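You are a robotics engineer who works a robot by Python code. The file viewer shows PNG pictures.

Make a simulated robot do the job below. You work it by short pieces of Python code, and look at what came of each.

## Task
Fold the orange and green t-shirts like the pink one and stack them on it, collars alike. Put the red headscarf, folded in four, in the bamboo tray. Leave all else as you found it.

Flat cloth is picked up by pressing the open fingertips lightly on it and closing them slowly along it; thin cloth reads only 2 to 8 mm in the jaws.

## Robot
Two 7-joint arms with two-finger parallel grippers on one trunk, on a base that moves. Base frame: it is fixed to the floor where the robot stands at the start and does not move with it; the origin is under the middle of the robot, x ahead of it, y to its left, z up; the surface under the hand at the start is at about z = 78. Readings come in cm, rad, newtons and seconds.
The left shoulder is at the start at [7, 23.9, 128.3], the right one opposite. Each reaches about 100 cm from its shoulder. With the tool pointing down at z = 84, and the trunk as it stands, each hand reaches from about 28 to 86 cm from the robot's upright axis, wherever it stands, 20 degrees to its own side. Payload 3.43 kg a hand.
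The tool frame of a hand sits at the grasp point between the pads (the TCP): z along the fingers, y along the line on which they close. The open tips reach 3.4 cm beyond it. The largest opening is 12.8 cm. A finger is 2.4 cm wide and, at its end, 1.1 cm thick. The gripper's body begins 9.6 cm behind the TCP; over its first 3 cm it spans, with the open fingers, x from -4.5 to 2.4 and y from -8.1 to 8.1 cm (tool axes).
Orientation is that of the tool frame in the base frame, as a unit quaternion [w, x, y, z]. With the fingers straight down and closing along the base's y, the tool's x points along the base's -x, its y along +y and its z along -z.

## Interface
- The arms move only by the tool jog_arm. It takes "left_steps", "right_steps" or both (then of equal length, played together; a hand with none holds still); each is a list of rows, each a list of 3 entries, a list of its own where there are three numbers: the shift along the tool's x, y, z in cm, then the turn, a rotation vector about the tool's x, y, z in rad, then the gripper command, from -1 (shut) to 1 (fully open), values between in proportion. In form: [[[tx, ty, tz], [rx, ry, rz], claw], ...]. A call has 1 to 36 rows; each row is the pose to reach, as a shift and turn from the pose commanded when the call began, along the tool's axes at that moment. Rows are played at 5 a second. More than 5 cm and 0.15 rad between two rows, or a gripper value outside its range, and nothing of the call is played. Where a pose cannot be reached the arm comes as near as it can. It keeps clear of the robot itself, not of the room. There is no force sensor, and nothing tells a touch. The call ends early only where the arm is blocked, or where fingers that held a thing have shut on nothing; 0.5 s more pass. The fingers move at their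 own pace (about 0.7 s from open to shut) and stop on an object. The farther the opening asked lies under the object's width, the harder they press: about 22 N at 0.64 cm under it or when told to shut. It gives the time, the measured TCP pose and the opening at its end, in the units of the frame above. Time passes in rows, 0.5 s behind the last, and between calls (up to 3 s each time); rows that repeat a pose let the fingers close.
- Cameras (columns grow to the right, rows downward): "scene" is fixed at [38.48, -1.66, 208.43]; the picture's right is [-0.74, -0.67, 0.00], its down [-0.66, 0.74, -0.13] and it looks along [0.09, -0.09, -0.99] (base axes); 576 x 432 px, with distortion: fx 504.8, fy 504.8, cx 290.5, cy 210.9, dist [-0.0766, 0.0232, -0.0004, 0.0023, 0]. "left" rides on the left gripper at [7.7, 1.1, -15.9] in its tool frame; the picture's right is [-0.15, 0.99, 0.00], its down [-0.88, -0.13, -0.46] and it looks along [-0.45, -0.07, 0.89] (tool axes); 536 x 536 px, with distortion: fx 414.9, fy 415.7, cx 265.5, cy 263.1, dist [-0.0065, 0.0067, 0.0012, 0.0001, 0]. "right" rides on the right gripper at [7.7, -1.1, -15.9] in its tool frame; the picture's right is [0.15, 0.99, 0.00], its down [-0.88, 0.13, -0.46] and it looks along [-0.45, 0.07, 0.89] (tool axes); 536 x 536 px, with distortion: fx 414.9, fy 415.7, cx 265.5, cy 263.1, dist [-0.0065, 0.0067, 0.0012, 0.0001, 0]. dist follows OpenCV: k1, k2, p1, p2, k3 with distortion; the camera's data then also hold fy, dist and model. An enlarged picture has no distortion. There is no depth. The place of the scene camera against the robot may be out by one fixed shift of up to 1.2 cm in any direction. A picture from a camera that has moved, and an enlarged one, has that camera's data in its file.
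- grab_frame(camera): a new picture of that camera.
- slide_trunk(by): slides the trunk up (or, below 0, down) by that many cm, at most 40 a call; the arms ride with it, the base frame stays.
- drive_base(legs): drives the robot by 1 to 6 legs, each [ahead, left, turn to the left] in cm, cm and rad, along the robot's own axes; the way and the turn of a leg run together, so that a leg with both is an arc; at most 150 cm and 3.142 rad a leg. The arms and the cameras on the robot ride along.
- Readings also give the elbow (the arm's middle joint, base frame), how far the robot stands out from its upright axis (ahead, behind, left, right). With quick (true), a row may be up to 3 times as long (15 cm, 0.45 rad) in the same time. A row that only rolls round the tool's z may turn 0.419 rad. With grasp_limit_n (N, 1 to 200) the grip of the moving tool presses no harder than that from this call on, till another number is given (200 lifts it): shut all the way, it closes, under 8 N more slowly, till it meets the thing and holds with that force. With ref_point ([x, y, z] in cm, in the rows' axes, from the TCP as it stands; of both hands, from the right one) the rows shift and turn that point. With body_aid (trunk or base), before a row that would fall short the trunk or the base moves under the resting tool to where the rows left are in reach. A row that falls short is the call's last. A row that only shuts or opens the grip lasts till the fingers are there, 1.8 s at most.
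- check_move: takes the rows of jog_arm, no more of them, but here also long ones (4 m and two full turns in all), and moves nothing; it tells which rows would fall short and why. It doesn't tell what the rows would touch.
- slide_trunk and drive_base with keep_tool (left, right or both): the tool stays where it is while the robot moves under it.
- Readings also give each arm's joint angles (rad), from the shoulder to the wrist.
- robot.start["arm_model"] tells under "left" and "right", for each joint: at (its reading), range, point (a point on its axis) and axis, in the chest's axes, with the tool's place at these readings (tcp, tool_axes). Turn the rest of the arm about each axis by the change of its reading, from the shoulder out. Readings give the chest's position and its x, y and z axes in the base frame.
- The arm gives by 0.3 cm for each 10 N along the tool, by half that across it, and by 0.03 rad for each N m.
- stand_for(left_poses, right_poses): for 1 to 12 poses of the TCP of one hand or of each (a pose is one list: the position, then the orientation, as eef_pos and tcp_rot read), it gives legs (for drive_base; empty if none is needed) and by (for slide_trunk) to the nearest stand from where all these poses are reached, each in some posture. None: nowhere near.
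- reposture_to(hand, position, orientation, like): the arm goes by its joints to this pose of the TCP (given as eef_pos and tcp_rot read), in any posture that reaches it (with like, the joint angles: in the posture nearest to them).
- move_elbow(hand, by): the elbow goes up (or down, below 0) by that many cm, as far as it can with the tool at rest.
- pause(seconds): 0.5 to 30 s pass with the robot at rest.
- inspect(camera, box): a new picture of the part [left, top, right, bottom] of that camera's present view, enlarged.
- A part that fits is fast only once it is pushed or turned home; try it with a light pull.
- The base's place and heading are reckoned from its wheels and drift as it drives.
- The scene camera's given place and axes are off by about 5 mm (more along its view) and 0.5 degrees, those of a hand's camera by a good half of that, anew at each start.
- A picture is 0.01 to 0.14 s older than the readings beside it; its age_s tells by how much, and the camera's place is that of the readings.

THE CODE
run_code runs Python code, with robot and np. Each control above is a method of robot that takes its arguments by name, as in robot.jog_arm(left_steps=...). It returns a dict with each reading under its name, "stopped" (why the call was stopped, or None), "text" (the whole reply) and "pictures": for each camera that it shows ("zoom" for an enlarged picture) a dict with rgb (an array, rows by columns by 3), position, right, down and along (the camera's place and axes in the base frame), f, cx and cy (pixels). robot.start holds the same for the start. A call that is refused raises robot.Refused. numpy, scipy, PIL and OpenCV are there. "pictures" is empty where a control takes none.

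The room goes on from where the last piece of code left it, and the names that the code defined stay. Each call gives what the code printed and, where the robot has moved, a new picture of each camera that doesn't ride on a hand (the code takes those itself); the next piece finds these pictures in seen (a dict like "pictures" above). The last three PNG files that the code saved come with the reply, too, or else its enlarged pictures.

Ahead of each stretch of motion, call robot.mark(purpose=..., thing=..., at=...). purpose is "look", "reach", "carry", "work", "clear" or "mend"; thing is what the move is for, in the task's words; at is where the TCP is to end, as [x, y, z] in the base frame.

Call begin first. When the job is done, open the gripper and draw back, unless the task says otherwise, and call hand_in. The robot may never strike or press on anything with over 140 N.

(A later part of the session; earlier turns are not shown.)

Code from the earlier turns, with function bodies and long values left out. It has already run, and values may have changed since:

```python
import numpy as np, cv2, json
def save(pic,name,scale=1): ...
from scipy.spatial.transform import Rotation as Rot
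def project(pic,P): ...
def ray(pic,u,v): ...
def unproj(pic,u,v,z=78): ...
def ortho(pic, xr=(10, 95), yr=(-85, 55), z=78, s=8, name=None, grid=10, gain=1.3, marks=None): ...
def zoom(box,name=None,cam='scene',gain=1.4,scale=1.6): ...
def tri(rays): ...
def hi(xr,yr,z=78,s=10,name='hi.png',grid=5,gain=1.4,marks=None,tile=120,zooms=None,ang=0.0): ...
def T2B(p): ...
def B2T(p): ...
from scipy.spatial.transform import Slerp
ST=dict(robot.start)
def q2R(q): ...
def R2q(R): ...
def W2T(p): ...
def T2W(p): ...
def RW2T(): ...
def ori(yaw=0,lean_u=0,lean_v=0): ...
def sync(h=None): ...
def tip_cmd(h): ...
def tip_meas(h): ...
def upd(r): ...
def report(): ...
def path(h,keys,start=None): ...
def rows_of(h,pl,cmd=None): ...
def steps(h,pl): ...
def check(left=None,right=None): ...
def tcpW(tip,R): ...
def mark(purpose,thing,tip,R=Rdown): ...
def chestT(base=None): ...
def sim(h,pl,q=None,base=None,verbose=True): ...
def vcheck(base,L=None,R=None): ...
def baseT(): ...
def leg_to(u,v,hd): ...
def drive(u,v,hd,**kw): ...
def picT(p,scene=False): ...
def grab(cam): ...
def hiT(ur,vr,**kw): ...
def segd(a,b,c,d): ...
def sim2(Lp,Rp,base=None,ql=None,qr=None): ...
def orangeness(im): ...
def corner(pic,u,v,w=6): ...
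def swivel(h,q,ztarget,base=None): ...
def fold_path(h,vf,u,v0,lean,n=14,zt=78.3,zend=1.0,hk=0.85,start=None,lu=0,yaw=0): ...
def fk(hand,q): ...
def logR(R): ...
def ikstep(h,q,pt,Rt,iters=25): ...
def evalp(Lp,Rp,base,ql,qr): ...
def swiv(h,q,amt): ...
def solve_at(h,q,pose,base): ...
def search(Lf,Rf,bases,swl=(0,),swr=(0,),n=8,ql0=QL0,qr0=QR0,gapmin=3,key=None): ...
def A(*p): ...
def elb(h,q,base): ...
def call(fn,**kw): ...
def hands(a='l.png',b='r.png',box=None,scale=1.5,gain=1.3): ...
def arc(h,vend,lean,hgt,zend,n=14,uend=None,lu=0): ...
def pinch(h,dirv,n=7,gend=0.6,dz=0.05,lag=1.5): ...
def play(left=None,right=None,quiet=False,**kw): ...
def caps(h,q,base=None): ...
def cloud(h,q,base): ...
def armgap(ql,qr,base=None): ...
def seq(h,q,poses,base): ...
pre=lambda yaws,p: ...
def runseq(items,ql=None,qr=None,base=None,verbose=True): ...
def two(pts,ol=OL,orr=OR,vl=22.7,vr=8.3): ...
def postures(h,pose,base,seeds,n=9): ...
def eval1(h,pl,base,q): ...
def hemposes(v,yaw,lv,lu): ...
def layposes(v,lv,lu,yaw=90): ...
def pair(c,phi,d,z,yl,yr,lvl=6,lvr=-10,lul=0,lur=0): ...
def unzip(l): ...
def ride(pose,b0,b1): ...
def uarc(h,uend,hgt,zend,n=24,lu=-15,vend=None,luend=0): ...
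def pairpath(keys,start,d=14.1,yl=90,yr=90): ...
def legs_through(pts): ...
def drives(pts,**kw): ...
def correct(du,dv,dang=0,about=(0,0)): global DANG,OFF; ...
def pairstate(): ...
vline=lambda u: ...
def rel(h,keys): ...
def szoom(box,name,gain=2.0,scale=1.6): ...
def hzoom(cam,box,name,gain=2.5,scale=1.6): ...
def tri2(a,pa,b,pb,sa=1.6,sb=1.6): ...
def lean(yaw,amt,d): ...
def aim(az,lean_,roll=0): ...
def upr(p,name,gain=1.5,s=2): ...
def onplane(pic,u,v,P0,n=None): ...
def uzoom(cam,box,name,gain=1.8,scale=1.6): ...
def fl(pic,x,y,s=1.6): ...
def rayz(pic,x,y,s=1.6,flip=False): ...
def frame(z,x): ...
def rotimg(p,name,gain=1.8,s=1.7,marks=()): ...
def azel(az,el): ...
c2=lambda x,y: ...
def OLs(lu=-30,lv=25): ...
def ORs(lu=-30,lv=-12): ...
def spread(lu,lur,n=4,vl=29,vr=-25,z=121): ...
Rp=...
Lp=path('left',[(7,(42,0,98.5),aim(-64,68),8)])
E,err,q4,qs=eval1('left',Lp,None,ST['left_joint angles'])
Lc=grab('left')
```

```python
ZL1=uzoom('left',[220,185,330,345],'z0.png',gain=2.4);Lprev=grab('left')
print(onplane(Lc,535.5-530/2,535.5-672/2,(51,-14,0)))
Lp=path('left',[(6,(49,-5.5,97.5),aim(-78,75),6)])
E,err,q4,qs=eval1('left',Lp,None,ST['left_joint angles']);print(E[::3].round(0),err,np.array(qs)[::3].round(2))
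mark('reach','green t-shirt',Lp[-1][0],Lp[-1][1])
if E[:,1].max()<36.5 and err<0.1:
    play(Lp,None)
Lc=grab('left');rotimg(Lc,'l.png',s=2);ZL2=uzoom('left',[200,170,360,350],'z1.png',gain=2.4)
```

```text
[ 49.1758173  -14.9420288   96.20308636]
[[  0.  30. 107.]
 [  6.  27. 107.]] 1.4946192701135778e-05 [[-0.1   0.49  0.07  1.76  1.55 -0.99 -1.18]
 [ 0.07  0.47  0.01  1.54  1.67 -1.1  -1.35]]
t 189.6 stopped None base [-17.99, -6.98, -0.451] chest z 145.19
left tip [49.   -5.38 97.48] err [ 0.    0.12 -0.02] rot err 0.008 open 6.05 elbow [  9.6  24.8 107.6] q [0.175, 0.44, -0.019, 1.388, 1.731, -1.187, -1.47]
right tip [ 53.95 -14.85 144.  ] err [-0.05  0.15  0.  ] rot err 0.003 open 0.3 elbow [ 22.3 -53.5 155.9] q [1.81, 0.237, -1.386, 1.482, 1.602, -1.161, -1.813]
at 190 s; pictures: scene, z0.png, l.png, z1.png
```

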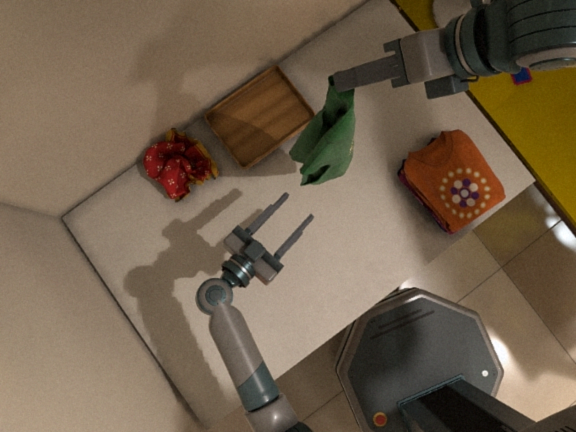

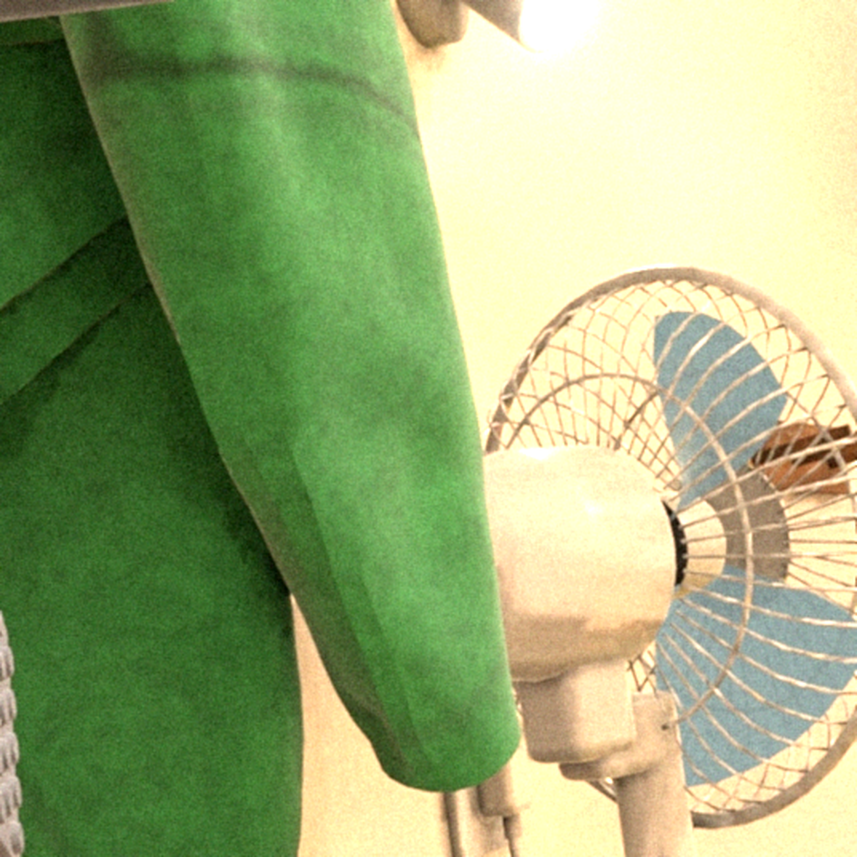

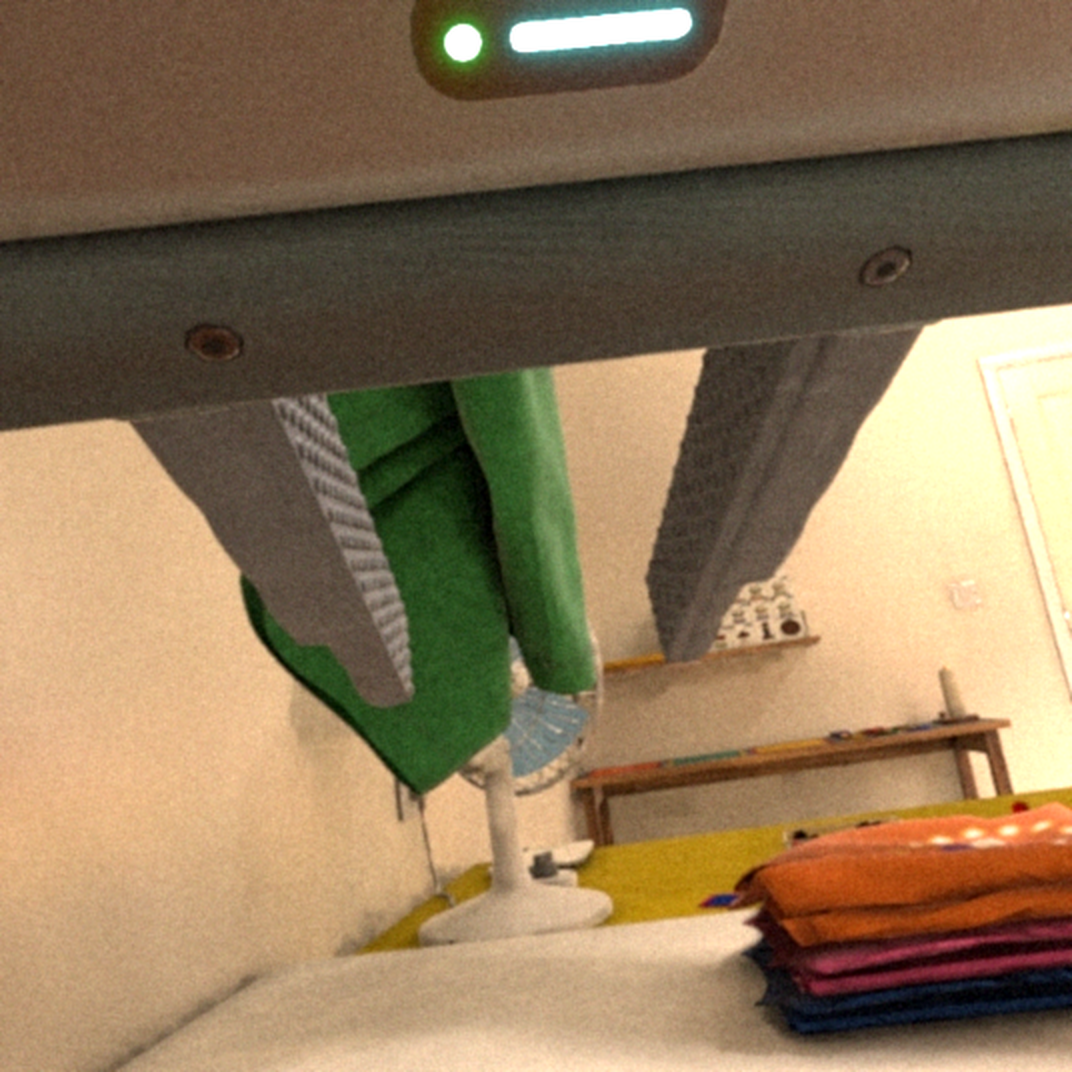

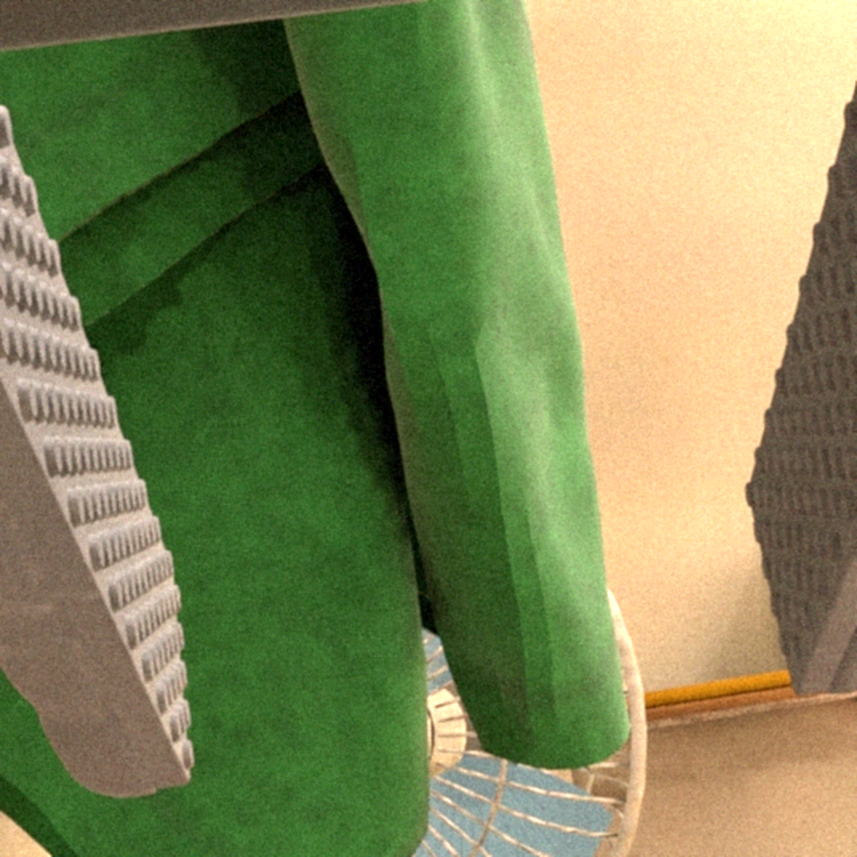

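```python
c2=lambda pic,x,y:(pic['position'],ray(pic,535.5-x/2,535.5-y/2))
print('tip',tri([rayz(ZL1,435,790,flip=True),rayz(ZL2,545,767,flip=True)]))
print('tip right',tri([rayz(ZL1,520,735,flip=True),rayz(ZL2,629,722,flip=True)]))
print('seam mark',tri([rayz(ZL1,298,445,flip=True),rayz(ZL2,478,345,flip=True)]))
print('hem corner',tri([c2(Lprev,403,757),c2(Lc,420,794)]))
print('side edge',tri([c2(Lprev,472,700),c2(Lc,508,728)]))
```

```text
tip (array([ 50.45211308, -16.9192369 ,  95.96262323]), [0.08, 0.08])
tip right (array([ 49.14916906, -18.09854267,  96.60229894]), [0.0, 0.0])
seam mark (array([ 49.87541498, -12.30814025, 101.9265042 ]), [0.02, 0.02])
hem corner (array([ 55.16641613, -13.09904741,  93.22732074]), [0.05, 0.05])
side edge (array([ 52.30877659, -15.07553381,  95.11858557]), [0.1, 0.1])
at 190 s; pictures: none, as the robot has not moved
```

```python
RLg=aim(-76,84);GL=A(50.1,-16.7,98.2)
Lp=path('left',[(4,GL-6*RLg[:,2],RLg,4.0),(6,GL,None,4.0)])
E,err,q4,qs=eval1('left',Lp,None,ST['left_joint angles']);print(err,qs[-1].round(2))
mark('reach','green t-shirt',GL,RLg)
play(Lp,None)
uzoom('left',[190,160,360,330],'z0.png',gain=2.4)
play(path('left',[(4,GL+A(-0.5,0,0),None,0.5),(2,None,None,0)]),None)
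uzoom('left',[170,120,380,340],'z1.png',gain=2.4)
```

```text
0.0010281364078116347 [ 0.24  0.24 -0.06  1.3   1.72 -1.09 -1.56]
t 192.3 stopped None base [-17.99, -6.98, -0.451] chest z 145.19
left tip [ 50.16 -16.66  98.18] err [ 0.06  0.04 -0.02] rot err 0.007 open 4.05 elbow [ 10.4  16.4 105.4] q [0.229, 0.244, -0.056, 1.321, 1.714, -1.086, -1.552]
right tip [ 53.95 -14.89 144.01] err [-0.05  0.11  0.01] rot err 0.003 open 0.3 elbow [ 22.3 -53.5 155.9] q [1.81, 0.237, -1.386, 1.482, 1.602, -1.161, -1.813]
t 195.0 stopped None base [-17.99, -6.98, -0.451] chest z 145.19
left tip [ 49.68 -16.59  98.13] err [ 0.08  0.11 -0.07] rot err 0.005 open 0.27 elbow [  9.8  16.6 105.3] q [0.216, 0.244, -0.056, 1.337, 1.714, -1.084, -1.545]
right tip [ 53.97 -14.9  144.  ] err [-0.03  0.1  -0.  ] rot err 0.003 open 0.3 elbow [ 22.3 -53.5 155.9] q [1.81, 0.237, -1.386, 1.482, 1.602, -1.161, -1.815]
at 195 s; pictures: scene, z0.png, z1.png
```

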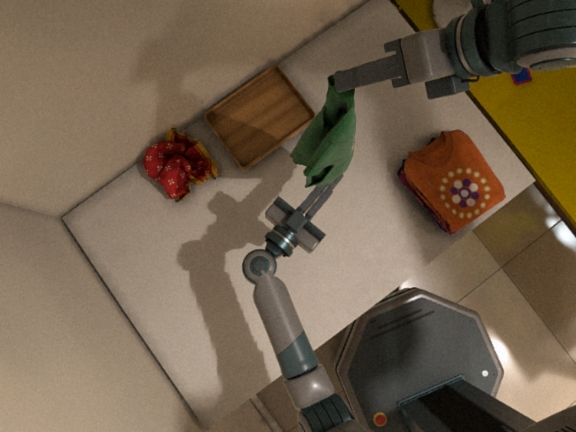

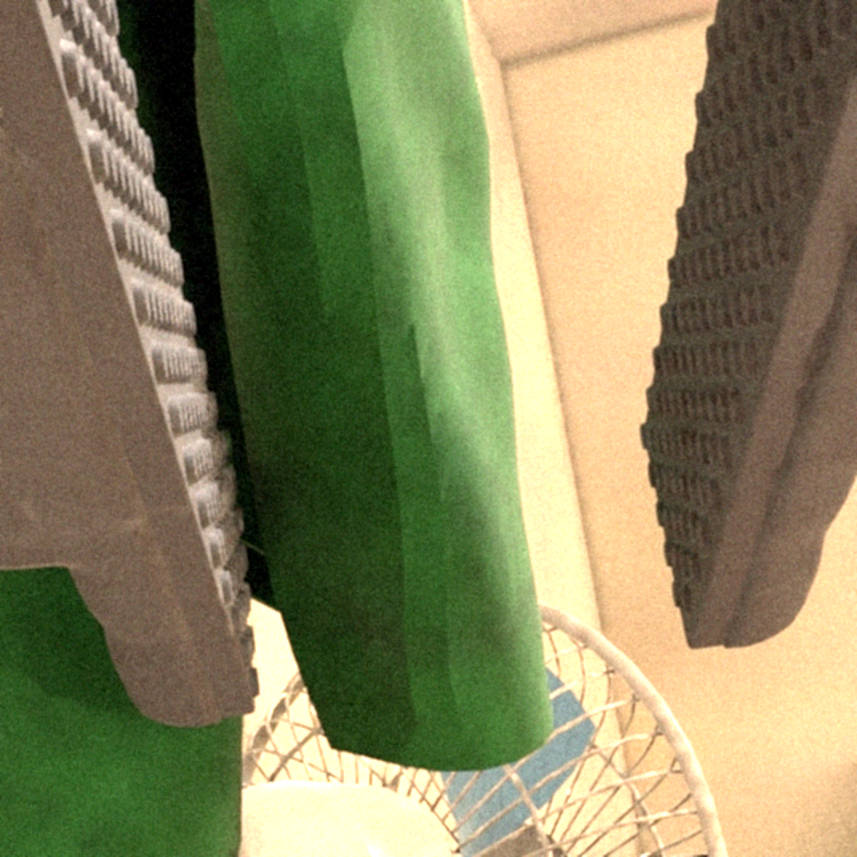

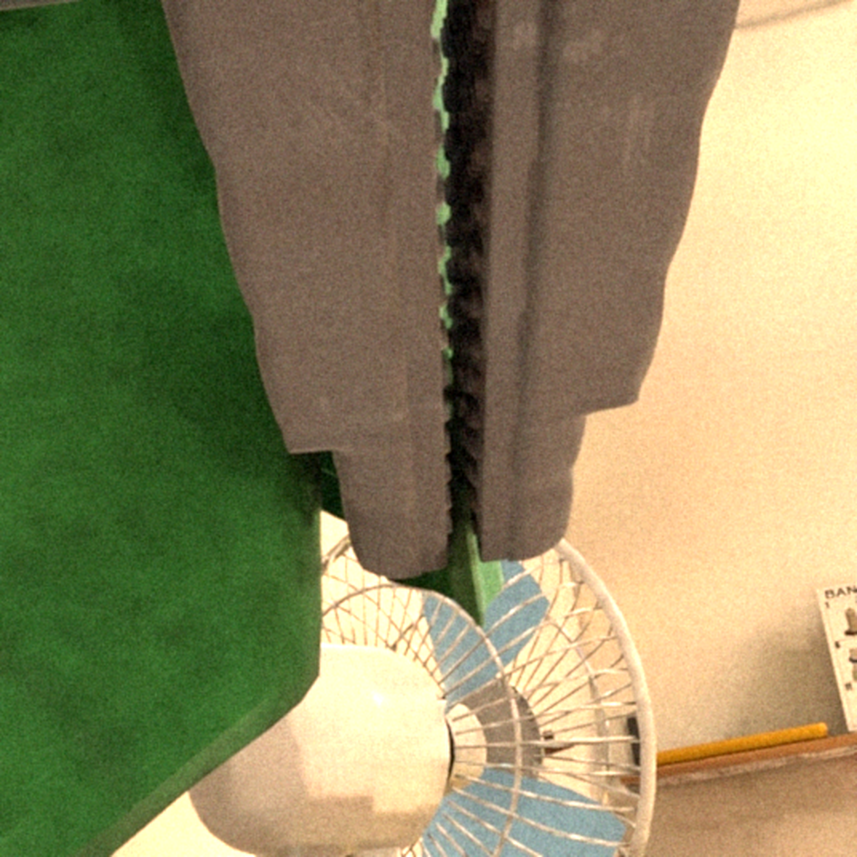

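```python
import inspect as _i
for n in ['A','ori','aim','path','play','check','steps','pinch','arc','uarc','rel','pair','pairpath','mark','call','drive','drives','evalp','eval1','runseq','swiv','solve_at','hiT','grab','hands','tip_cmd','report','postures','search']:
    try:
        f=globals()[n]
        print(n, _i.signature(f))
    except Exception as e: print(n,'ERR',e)
report()
Lc,Rc=hands()
sc=grab('scene')
from PIL import Image
Image.fromarray(sc['rgb']).resize((1152,864),Image.LANCZOS).save('scene.png')
import time
```

```text
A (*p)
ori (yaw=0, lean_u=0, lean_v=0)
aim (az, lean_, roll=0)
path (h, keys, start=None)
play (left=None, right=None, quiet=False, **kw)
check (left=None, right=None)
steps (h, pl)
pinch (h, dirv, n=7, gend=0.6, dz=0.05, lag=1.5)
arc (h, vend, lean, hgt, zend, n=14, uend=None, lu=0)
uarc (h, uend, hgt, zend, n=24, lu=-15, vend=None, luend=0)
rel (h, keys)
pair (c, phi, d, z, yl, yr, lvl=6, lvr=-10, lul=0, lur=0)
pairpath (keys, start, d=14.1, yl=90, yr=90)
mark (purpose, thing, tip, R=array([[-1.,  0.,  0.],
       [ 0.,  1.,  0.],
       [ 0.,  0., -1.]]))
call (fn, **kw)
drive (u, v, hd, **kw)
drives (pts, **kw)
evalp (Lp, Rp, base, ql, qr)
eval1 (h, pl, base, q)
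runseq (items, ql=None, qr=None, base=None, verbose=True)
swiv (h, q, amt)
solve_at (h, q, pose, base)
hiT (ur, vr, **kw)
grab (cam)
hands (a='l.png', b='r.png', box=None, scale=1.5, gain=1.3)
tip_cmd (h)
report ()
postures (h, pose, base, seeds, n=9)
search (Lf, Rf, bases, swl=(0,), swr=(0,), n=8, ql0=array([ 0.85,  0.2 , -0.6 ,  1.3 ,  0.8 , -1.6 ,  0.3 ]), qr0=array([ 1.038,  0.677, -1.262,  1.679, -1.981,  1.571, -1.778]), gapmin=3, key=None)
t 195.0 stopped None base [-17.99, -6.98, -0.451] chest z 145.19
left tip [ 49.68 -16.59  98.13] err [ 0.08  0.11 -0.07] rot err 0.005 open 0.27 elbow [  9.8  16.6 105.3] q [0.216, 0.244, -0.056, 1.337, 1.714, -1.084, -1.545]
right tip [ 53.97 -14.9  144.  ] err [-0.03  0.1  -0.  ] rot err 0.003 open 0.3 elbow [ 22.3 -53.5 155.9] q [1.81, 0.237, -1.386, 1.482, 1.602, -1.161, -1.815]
at 196 s; pictures: hands.png, scene.png
```

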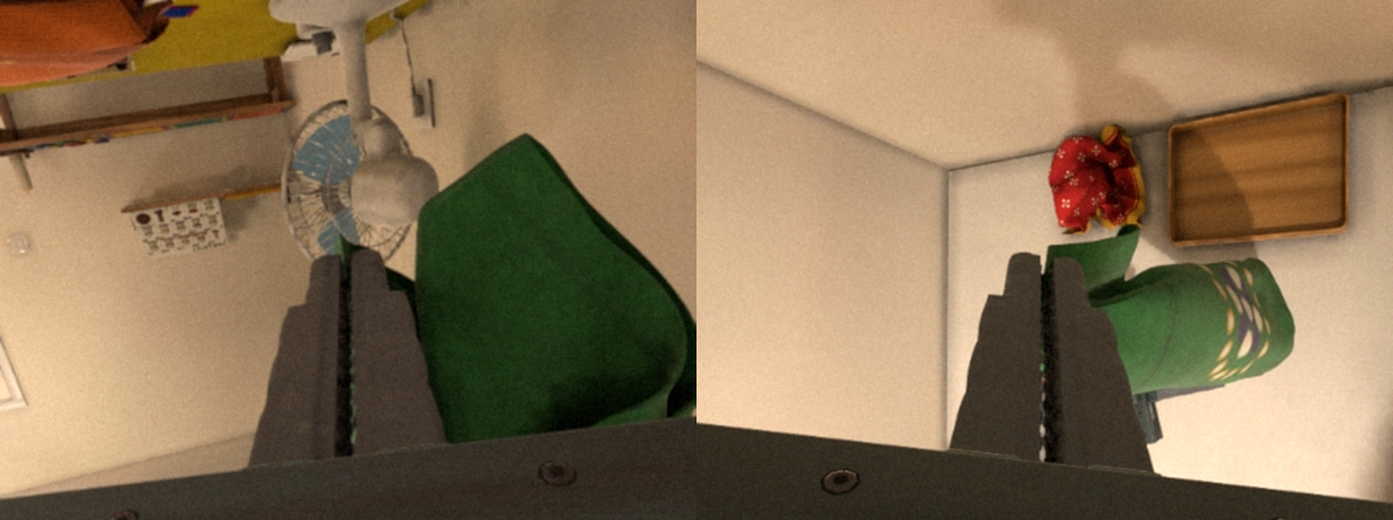

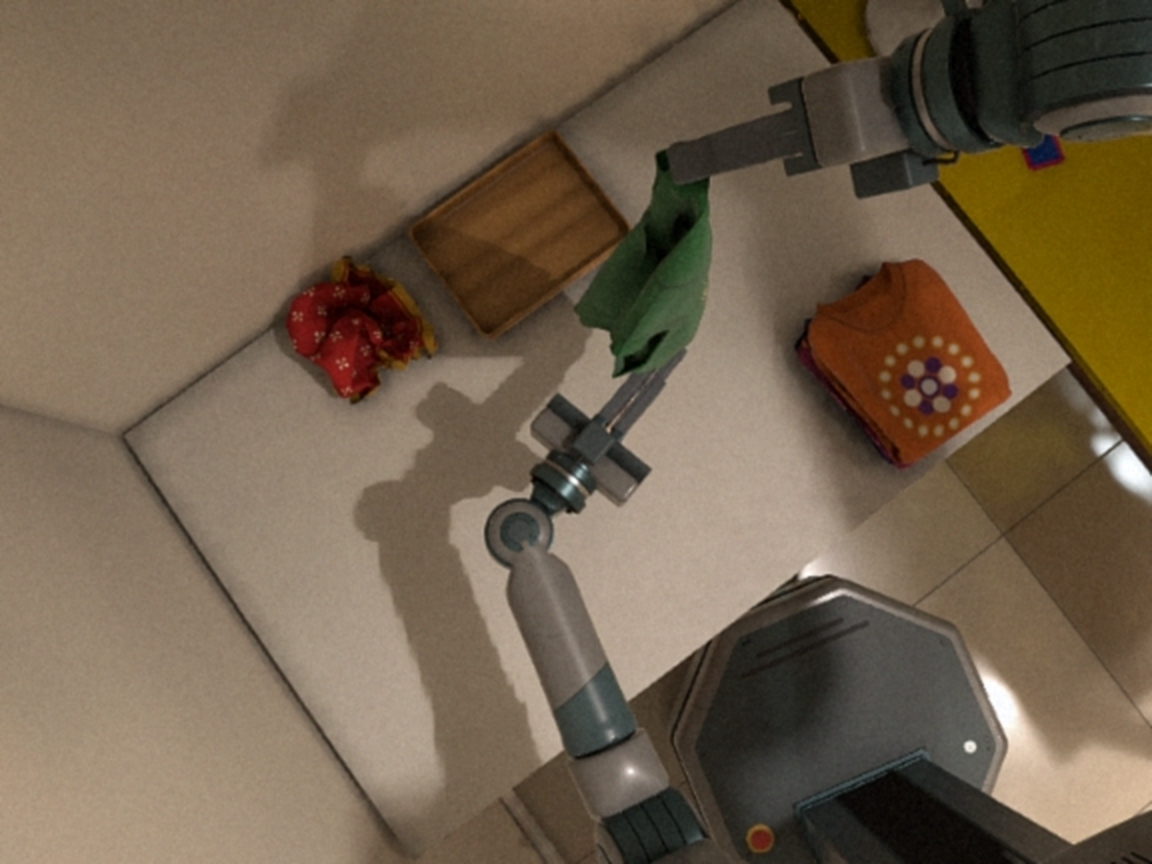

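```python
np.set_printoptions(precision=2,suppress=True,linewidth=160)
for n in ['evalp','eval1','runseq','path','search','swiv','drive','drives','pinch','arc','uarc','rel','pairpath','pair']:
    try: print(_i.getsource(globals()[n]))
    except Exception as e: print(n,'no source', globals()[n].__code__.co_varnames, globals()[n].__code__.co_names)
print(ori(0,0,0));print(ori(90,0,0));print(ori(-90,-30,0));print(ori(0,0,20));print(aim(-76,84))
print(tip_cmd('left'));print(tip_cmd('right'));print(baseT())
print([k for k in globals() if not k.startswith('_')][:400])
```

```text
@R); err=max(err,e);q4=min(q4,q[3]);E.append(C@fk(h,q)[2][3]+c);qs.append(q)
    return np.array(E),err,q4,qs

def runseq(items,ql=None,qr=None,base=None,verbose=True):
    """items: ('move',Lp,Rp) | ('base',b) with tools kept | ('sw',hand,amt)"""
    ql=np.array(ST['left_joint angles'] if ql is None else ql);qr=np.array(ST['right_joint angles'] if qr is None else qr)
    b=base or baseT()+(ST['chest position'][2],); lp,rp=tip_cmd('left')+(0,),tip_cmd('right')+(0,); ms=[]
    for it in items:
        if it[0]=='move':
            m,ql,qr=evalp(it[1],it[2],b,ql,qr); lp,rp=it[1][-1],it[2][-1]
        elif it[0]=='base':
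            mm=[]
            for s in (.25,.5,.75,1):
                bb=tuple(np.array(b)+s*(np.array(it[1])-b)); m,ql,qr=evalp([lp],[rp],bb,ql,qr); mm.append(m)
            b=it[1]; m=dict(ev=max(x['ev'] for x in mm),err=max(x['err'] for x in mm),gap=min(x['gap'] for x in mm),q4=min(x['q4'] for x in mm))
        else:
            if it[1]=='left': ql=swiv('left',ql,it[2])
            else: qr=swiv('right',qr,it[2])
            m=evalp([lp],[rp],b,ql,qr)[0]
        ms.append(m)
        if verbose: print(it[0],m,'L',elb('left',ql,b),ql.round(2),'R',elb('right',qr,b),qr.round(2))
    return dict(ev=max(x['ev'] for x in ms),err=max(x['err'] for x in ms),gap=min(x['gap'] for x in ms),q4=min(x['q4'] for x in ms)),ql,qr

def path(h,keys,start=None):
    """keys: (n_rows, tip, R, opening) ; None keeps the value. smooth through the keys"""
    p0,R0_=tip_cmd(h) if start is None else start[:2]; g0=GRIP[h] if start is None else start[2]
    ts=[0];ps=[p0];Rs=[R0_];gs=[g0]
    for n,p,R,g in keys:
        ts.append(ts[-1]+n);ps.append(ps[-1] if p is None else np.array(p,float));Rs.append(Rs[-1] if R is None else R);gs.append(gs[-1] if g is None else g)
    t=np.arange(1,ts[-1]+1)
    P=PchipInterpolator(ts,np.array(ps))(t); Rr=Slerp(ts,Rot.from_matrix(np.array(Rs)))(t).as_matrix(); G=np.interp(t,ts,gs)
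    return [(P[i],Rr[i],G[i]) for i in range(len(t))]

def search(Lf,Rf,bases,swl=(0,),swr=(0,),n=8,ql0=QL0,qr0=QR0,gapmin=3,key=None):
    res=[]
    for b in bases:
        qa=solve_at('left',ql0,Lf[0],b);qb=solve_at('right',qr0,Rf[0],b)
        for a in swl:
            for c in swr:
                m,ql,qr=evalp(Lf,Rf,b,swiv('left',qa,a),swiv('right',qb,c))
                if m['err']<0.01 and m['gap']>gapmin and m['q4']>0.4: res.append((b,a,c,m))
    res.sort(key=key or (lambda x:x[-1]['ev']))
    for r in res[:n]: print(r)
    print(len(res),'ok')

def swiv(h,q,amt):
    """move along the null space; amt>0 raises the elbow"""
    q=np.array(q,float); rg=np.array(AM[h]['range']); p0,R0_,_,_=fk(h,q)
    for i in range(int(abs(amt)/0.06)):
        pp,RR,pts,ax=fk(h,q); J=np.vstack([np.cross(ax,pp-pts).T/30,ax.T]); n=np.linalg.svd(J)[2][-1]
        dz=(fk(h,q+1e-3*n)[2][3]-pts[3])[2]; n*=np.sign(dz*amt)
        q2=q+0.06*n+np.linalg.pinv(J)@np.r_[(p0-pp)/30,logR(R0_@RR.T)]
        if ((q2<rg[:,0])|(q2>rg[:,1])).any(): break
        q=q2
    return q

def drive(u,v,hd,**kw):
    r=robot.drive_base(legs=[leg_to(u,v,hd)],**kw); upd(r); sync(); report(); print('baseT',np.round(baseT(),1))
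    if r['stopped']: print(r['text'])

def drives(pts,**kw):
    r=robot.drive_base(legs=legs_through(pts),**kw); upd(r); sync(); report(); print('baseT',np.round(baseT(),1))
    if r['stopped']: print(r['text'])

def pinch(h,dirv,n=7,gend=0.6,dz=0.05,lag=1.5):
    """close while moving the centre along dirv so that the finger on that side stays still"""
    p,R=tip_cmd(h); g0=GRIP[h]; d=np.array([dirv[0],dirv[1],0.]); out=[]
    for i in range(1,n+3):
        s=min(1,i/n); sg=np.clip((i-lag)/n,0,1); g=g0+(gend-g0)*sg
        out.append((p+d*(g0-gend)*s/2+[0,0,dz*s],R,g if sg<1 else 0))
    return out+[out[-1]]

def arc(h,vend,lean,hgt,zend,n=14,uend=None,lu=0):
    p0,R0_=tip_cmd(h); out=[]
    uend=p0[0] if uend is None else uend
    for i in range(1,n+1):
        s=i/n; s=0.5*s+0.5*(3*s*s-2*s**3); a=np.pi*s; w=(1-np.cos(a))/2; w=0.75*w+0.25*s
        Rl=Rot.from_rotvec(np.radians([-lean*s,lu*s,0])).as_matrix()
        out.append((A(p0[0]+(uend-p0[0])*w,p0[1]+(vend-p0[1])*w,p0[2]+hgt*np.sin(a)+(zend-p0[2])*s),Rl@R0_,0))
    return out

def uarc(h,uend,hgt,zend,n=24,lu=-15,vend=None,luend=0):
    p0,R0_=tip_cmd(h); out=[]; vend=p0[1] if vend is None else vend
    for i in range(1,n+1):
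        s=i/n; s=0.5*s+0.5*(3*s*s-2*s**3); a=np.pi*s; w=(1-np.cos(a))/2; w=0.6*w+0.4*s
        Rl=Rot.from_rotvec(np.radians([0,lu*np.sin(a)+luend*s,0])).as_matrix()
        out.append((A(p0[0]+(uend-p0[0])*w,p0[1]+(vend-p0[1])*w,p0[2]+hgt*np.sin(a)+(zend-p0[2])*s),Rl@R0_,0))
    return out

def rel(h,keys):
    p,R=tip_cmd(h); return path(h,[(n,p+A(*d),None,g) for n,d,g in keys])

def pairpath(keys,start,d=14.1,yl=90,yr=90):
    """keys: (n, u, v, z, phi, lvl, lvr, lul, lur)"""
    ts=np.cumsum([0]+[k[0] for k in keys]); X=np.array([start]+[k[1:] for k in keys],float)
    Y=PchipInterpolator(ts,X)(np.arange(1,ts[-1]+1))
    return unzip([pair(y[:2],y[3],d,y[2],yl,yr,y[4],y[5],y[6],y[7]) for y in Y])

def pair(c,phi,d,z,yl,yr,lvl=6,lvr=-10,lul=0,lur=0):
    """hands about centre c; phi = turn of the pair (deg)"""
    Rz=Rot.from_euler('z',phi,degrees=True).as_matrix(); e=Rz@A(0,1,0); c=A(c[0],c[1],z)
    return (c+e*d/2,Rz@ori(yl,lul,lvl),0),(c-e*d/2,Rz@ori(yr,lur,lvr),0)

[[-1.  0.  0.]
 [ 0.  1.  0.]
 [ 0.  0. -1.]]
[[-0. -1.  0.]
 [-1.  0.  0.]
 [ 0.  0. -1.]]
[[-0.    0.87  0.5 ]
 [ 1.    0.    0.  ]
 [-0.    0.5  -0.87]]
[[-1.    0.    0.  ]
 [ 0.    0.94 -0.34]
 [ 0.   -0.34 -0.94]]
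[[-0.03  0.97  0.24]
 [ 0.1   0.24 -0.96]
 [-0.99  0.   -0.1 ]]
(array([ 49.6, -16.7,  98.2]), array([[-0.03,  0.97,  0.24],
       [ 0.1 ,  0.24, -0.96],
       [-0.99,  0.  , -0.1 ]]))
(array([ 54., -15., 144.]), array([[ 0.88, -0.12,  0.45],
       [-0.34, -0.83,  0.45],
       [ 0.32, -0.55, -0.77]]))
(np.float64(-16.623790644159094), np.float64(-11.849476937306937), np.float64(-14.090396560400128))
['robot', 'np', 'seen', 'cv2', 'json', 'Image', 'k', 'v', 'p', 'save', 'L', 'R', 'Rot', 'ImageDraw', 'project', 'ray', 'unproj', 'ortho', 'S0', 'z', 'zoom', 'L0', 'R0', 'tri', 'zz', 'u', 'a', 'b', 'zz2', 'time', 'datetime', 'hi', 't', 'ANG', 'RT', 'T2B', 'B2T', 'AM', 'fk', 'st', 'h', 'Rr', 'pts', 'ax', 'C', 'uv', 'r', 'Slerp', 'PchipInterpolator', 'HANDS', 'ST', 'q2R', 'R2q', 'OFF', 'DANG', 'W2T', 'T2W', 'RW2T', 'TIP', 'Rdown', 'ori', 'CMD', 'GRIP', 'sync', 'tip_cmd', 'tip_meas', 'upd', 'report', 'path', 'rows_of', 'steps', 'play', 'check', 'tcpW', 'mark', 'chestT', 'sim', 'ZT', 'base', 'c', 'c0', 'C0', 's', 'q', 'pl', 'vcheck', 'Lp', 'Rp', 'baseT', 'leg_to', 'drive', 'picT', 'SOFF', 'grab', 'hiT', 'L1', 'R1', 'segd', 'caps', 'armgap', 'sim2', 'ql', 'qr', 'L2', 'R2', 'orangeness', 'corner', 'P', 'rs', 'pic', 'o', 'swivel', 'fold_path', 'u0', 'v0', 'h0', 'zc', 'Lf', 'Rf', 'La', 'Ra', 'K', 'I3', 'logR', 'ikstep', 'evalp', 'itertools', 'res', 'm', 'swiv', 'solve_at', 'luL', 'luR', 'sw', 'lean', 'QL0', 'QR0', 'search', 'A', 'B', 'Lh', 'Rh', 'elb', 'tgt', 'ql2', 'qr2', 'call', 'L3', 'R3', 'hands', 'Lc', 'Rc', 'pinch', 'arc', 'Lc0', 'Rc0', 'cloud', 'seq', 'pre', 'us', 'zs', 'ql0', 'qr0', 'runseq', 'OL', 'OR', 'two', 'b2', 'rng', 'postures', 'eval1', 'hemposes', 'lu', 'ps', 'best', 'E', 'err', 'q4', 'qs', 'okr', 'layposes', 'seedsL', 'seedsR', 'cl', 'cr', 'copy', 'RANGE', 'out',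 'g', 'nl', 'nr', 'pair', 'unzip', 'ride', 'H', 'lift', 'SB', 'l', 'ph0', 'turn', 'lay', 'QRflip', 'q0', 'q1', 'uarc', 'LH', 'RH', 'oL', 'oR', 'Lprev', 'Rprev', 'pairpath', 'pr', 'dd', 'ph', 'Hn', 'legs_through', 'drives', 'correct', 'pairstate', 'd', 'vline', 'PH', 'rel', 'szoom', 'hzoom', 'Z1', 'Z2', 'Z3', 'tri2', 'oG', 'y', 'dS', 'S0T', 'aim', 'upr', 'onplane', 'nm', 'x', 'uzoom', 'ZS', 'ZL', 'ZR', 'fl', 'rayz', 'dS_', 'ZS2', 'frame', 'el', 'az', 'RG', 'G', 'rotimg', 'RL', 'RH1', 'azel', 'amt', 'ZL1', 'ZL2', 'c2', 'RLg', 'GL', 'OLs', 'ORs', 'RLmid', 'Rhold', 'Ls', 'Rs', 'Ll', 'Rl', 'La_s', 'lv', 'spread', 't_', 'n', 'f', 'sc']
at 196 s; pictures: none, as the robot has not moved
```

```python
Z=uzoom([0,0,180,180],'a.png','left',1.5) if False else None
r=robot.inspect(camera='left',box=[0,0,170,120]); im=r['pictures']['zoom']['rgb']
Image.fromarray(np.clip(im[::-1,::-1]*1.4,0,255).astype(np.uint8)).save('a.png')
r=robot.inspect(camera='scene',box=[385,115,525,245]); im=r['pictures']['zoom']['rgb']
Image.fromarray(np.clip(im*1.6,0,255).astype(np.uint8)).save('b.png')
```

```text
at 196 s; pictures: a.png, b.png
```

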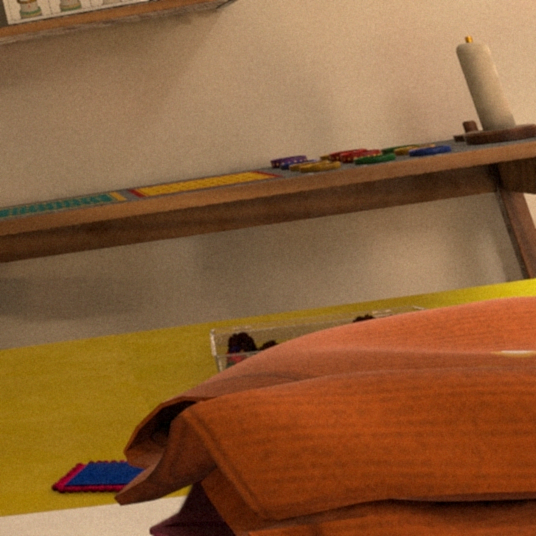

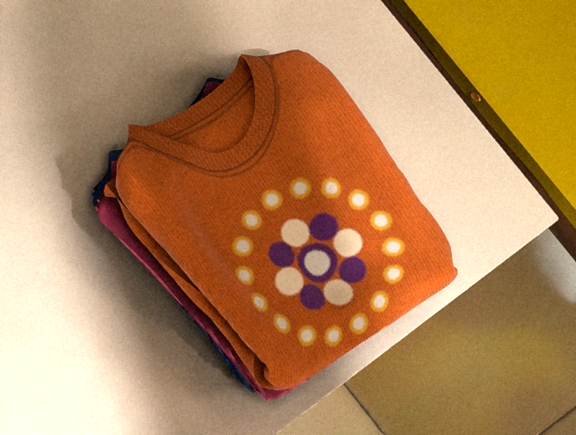

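```python
def spreadp(lu=-30,lur=-25,vl=28.5,vr=-24.5,z=122,u=62,lvl=0,lvr=-12):
    Ls=path('left',[(5,(54,-6,103),aim(-80,62),0),(5,(58,8,111),Slerp([0,1],Rot.from_matrix([aim(-80,62),ori(-90,lu,lvl)]))(0.55).as_matrix(),0),(6,(u,vl,z),ori(-90,lu,lvl),0)])
    Rs=path('right',[(5,(56,-17,142),ori(145,-26,-24),0),(5,(59,-21,134),ori(118,-25,-18),0),(6,(u,vr,z),ori(90,lur,lvr),0)])
    return Ls,Rs
def layp(Ls,Rs,lu=-30,lur=-25,uend=29,lvl=0,lvr=-12,luend=-10):
    (pl_,Rl_,_),(pr_,Rr_,_)=Ls[-1],Rs[-1]
    def f(p,yaw,l0,lv): return [(5,(p[0]-4,p[1],110),ori(yaw,l0,lv),0),(6,(p[0]-16,p[1],95),ori(yaw,(l0+luend)/2,lv),0),(7,(uend,p[1],80),ori(yaw,luend,lv),0)]
    return path('left',f(pl_,-90,lu,lvl),start=Ls[-1]),path('right',f(pr_,90,lur,lvr),start=Rs[-1])
Ls,Rs=spreadp(); Ll,Rl=layp(Ls,Rs)
print(steps('left',Ls),steps('right',Rs))
b0=baseT()+(145.2,)
res=[]
for bu in (-16.6,-10,-4):
  for bv in (-11.8,-17,-22):
    for hd in (-14,0,12):
        m,ql,qr=runseq([('base',(bu,bv,hd,145.2)),('move',Ls,Rs),('move',Ll,Rl)],verbose=False)
        print((bu,bv,hd),m)
```

```text
(3.97, 0.128) (2.26, 0.093)
(-16.6, -11.8, -14) {'ev': 46.8, 'err': 0.003, 'gap': 31.4, 'q4': 1.2}
(-16.6, -11.8, 0) {'ev': 44.8, 'err': 0.003, 'gap': 31.4, 'q4': 1.07}
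(-16.6, -11.8, 12) {'ev': 42.3, 'err': 0.003, 'gap': 31.4, 'q4': 0.78}
(-16.6, -17, -14) {'ev': 42.9, 'err': 0.003, 'gap': 31.4, 'q4': 1.16}
(-16.6, -17, 0) {'ev': 41.1, 'err': 0.003, 'gap': 31.4, 'q4': 1.07}
(-16.6, -17, 12) {'ev': 38.5, 'err': 0.003, 'gap': 31.4, 'q4': 0.79}
(-16.6, -22, -14) {'ev': 38.7, 'err': 0.003, 'gap': 31.4, 'q4': 1.1}
(-16.6, -22, 0) {'ev': 37.2, 'err': 0.003, 'gap': 31.4, 'q4': 1.05}
(-16.6, -22, 12) {'ev': 34.6, 'err': 0.003, 'gap': 31.4, 'q4': 0.76}
(-10, -11.8, -14) {'ev': 48.1, 'err': 0.003, 'gap': 31.4, 'q4': 1.36}
(-10, -11.8, 0) {'ev': 46.4, 'err': 0.003, 'gap': 31.4, 'q4': 1.32}
(-10, -11.8, 12) {'ev': 43.8, 'err': 0.003, 'gap': 31.4, 'q4': 1.13}
(-10, -17, -14) {'ev': 43.6, 'err': 0.003, 'gap': 31.4, 'q4': 1.37}
(-10, -17, 0) {'ev': 42.7, 'err': 0.003, 'gap': 31.4, 'q4': 1.32}
(-10, -17, 12) {'ev': 40.1, 'err': 0.003, 'gap': 31.4, 'q4': 1.14}
(-10, -22, -14) {'ev': 39.0, 'err': 0.003, 'gap': 31.4, 'q4': 1.37}
(-10, -22, 0) {'ev': 38.8, 'err': 0.003, 'gap': 31.4, 'q4': 1.32}
(-10, -22, 12) {'ev': 36.2, 'err': 0.003, 'gap': 31.4, 'q4': 1.12}
(-4, -11.8, -14) {'ev': 48.5, 'err': 0.003, 'gap': 31.4, 'q4': 1.41}
(-4, -11.8, 0) {'ev': 47.6, 'err': 0.003, 'gap': 31.4, 'q4': 1.37}
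(-4, -11.8, 12) {'ev': 44.9, 'err': 0.003, 'gap': 31.4, 'q4': 1.33}
(-4, -17, -14) {'ev': 44.6, 'err': 0.003, 'gap': 31.4, 'q4': 1.41}
(-4, -17, 0) {'ev': 44.0, 'err': 0.003, 'gap': 31.4, 'q4': 1.37}
(-4, -17, 12) {'ev': 41.2, 'err': 0.003, 'gap': 31.4, 'q4': 1.33}
(-4, -22, -14) {'ev': 40.0, 'err': 0.003, 'gap': 31.4, 'q4': 1.41}
(-4, -22, 0) {'ev': 40.0, 'err': 0.003, 'gap': 31.4, 'q4': 1.37}
(-4, -22, 12) {'ev': 37.4, 'err': 0.003, 'gap': 31.4, 'q4': 1.33}
at 196 s; pictures: none, as the robot has not moved
```

```python
def rideto(pose,b1,b0=None):
    b0=b0 or baseT()
    Rz=Rot.from_euler('z',b1[2]-b0[2],degrees=True).as_matrix()
    return (Rz@(pose[0]-A(b0[0],b0[1],0))+A(b1[0],b1[1],0),Rz@pose[1],0)
def sl(Ra,Rb,s): return Slerp([0,1],Rot.from_matrix([Ra,Rb]))(s).as_matrix()
def spreadp(L0_,R0s,lu=-30,lur=-25,vl=26,vr=-25,z=122,u=60,lvl=0,lvr=-12):
    RLe,RRe=ori(-90,lu,lvl),ori(90,lur,lvr); pl_,pr_=L0_[0],R0s[0]; el,er=A(u,vl,z),A(u,vr,z)
    kl=[];kr=[]
    c0_=(pl_+pr_)/2;c1_=(el+er)/2;d0=pr_-pl_;d1=er-el;l0,l1=np.linalg.norm(d0),np.linalg.norm(d1)
    ang=np.arccos(d0@d1/l0/l1)
    for s in (.12,.38,.65,.88,1):
        d=(np.sin((1-s)*ang)*d0/l0+np.sin(s*ang)*d1/l1)/np.sin(ang)*(l0+(l1-l0)*s*s); c=c0_+(c1_-c0_)*s+A(0,0,3*np.sin(np.pi*s))
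        kl.append((3,c-d/2,sl(L0_[1],RLe,s),0));kr.append((3,c+d/2,sl(R0s[1],RRe,s),0))
    return path('left',kl,start=L0_),path('right',kr,start=R0s)
for b1 in [(-12,-22,8),(-10,-22,10),(-12,-20,12),(-10,-23,5)]:
    l0=rideto(tip_cmd('left'),b1);r0=rideto(tip_cmd('right'),b1)
    Ls,Rs=spreadp(l0,r0,vl=26,vr=-24); Ll,Rl=layp(Ls,Rs)
    m,ql,qr=evalp(Ls,Rs,b1+(145.2,),ST['left_joint angles'],ST['right_joint angles'])
    m2,ql2,qr2=evalp(Ll,Rl,b1+(145.2,),ql,qr)
    print(b1,l0[0],r0[0],m,m2,elb('right',qr,b1+(145.2,)),ql2,qr2)
```

```text
(-12, -22, 8) [51.19 -1.59 98.2 ] [ 54.62   1.64 144.  ] {'ev': 33.2, 'err': 0.002, 'gap': 34.9, 'q4': 1.33} {'ev': 35.6, 'err': 0.003, 'gap': 34.9, 'q4': 1.54} [ 37.3 -61.3 146.6] [ 0.15  0.88 -0.64  1.69  0.75 -1.15 -1.18] [ 0.86  0.55 -1.89  1.92  0.47 -1.07  0.31]
(-10, -22, 10) [52.44  0.6  98.2 ] [ 55.76   3.95 144.  ] {'ev': 33.7, 'err': 0.002, 'gap': 34.9, 'q4': 1.33} {'ev': 35.6, 'err': 0.003, 'gap': 34.9, 'q4': 1.59} [ 39.6 -62.  146.6] [ 0.15  0.88 -0.66  1.72  0.73 -1.16 -1.18] [ 0.83  0.57 -1.91  1.97  0.41 -1.1   0.38]
(-12, -20, 12) [49.61  4.77 98.2 ] [ 52.81   8.23 144.  ] {'ev': 34.2, 'err': 0.003, 'gap': 34.9, 'q4': 1.33} {'ev': 36.0, 'err': 0.003, 'gap': 34.9, 'q4': 1.51} [ 37.6 -61.4 146.4] [ 0.25  0.81 -0.73  1.69  0.71 -1.21 -1.18] [ 0.82  0.66 -1.88  1.98  0.42 -1.06  0.34]
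(-10, -23, 5) [54.17 -5.92 98.2 ] [ 57.77  -2.88 144.  ] {'ev': 33.9, 'err': 0.003, 'gap': 34.9, 'q4': 1.34} {'ev': 36.2, 'err': 0.003, 'gap': 34.9, 'q4': 1.64} [ 38.5 -61.7 146.9] [ 0.01  0.96 -0.55  1.75  0.76 -1.09 -1.15] [ 0.87  0.47 -1.93  1.92  0.46 -1.1   0.33]
at 196 s; pictures: none, as the robot has not moved
```

```python
mark('carry','green t-shirt',A(60,25.5,122),ori(-90,-30,0))
drive(-11,-22,9)
l0=tip_cmd('left')+(0,);r0=tip_cmd('right')+(0,)
Ls,Rs=spreadp(l0,r0,vl=25,vr=-24,u=59)
print(steps('left',Ls),steps('right',Rs)); print(runseq([('move',Ls,Rs)])[0])
play(Ls,Rs)
Lc,Rc=hands()
```

```text
t 198.4 stopped None base [-15.12, -18.62, -0.049] chest z 145.19
left tip [51.94 -0.73 98.15] err [0. 0. 0.] rot err 0.0 open 0.27 elbow [  2.4  14.4 105.3] q [0.216, 0.244, -0.056, 1.337, 1.714, -1.086, -1.545]
right tip [ 55.2    2.51 144.01] err [0. 0. 0.] rot err 0.0 open 0.3 elbow [ 41.1 -45.4 155.9] q [1.812, 0.237, -1.386, 1.482, 1.602, -1.161, -1.813]
baseT [-11.4 -22.7   8.9]
(3.92, 0.134) (3.64, 0.148)
move {'ev': 33.0, 'err': 0.002, 'gap': 34.9, 'q4': 1.31} L [ 16.8  32.7 129.2] [ 1.    0.7  -0.57  1.58  0.89 -1.62 -1.27] R [ 38.2 -61.9 146.7] [ 1.61  0.63 -1.61  1.86  1.19 -1.27 -0.12]
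{'ev': 33.0, 'err': 0.002, 'gap': 34.9, 'q4': 1.31}
t 202.8 stopped None base [-15.12, -18.62, -0.049] chest z 145.12
left tip [ 58.99  24.98 121.99] err [-0.01 -0.02 -0.01] rot err 0.001 open 0.27 elbow [ 16.8  33.5 128.9] q [0.983, 0.717, -0.564, 1.639, 0.902, -1.641, -1.234]
right tip [ 59.16 -23.99 121.91] err [ 0.16  0.01 -0.09] rot err 0.003 open 0.3 elbow [ 38.7 -62.4 146.2] q [1.6, 0.649, -1.585, 1.908, 1.182, -1.299, -0.098]
at 203 s; pictures: scene, hands.png
```

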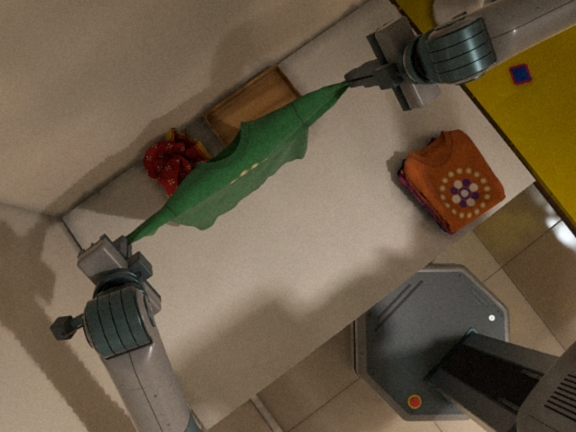

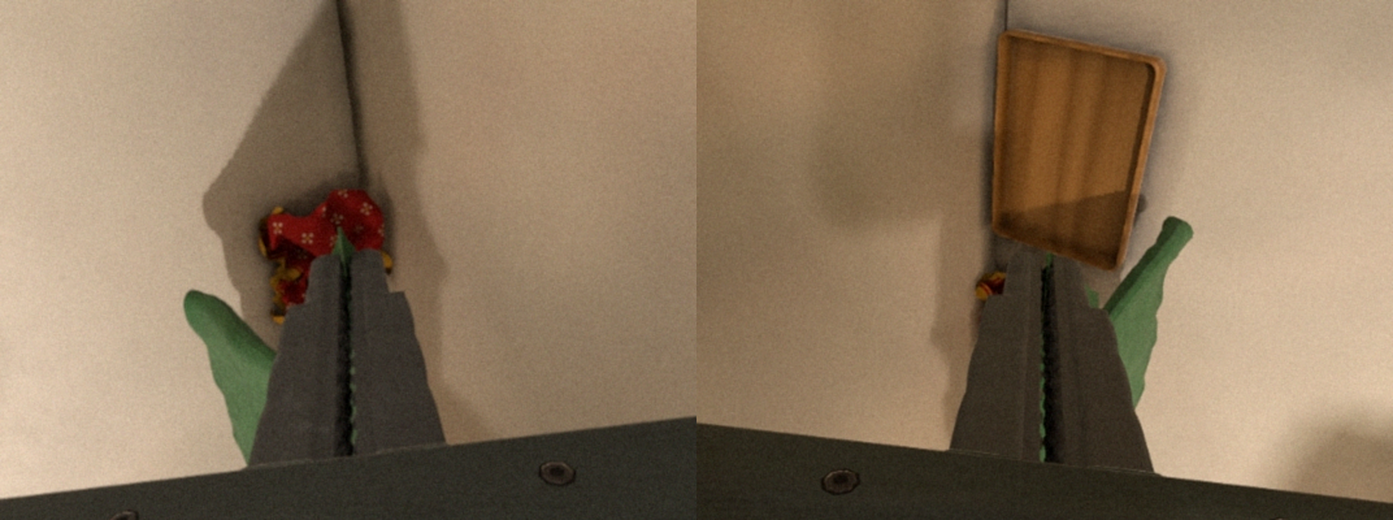

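```python
Z=szoom([110,50,370,260],'a.png',gain=2.0,scale=2.0)
Z2=szoom([170,100,300,200],'b.png',gain=2.2,scale=1.6)
sc=grab('scene')
for nm,p in (('L',tip_meas('left')[0]),('R',tip_meas('right')[0])): print(nm,project(Z,p)*2)
for v in (17,-17):
  for z in (78,85): print(v,z,project(Z,A(59,v,z))*2)
im=np.hstack([np.clip(p['rgb'].astype(float)*1.3,0,255).astype(np.uint8) for p in (Lc,Rc)]); Image.fromarray(im).save('c.png')
```

```text
L [129.81 796.22]
R [1052.47  130.15]
17 78 [453.47 766.44]
17 85 [434.71 757.21]
-17 78 [881.81 455.16]
-17 85 [886.98 429.01]
at 206 s; pictures: a.png, b.png, c.png
```

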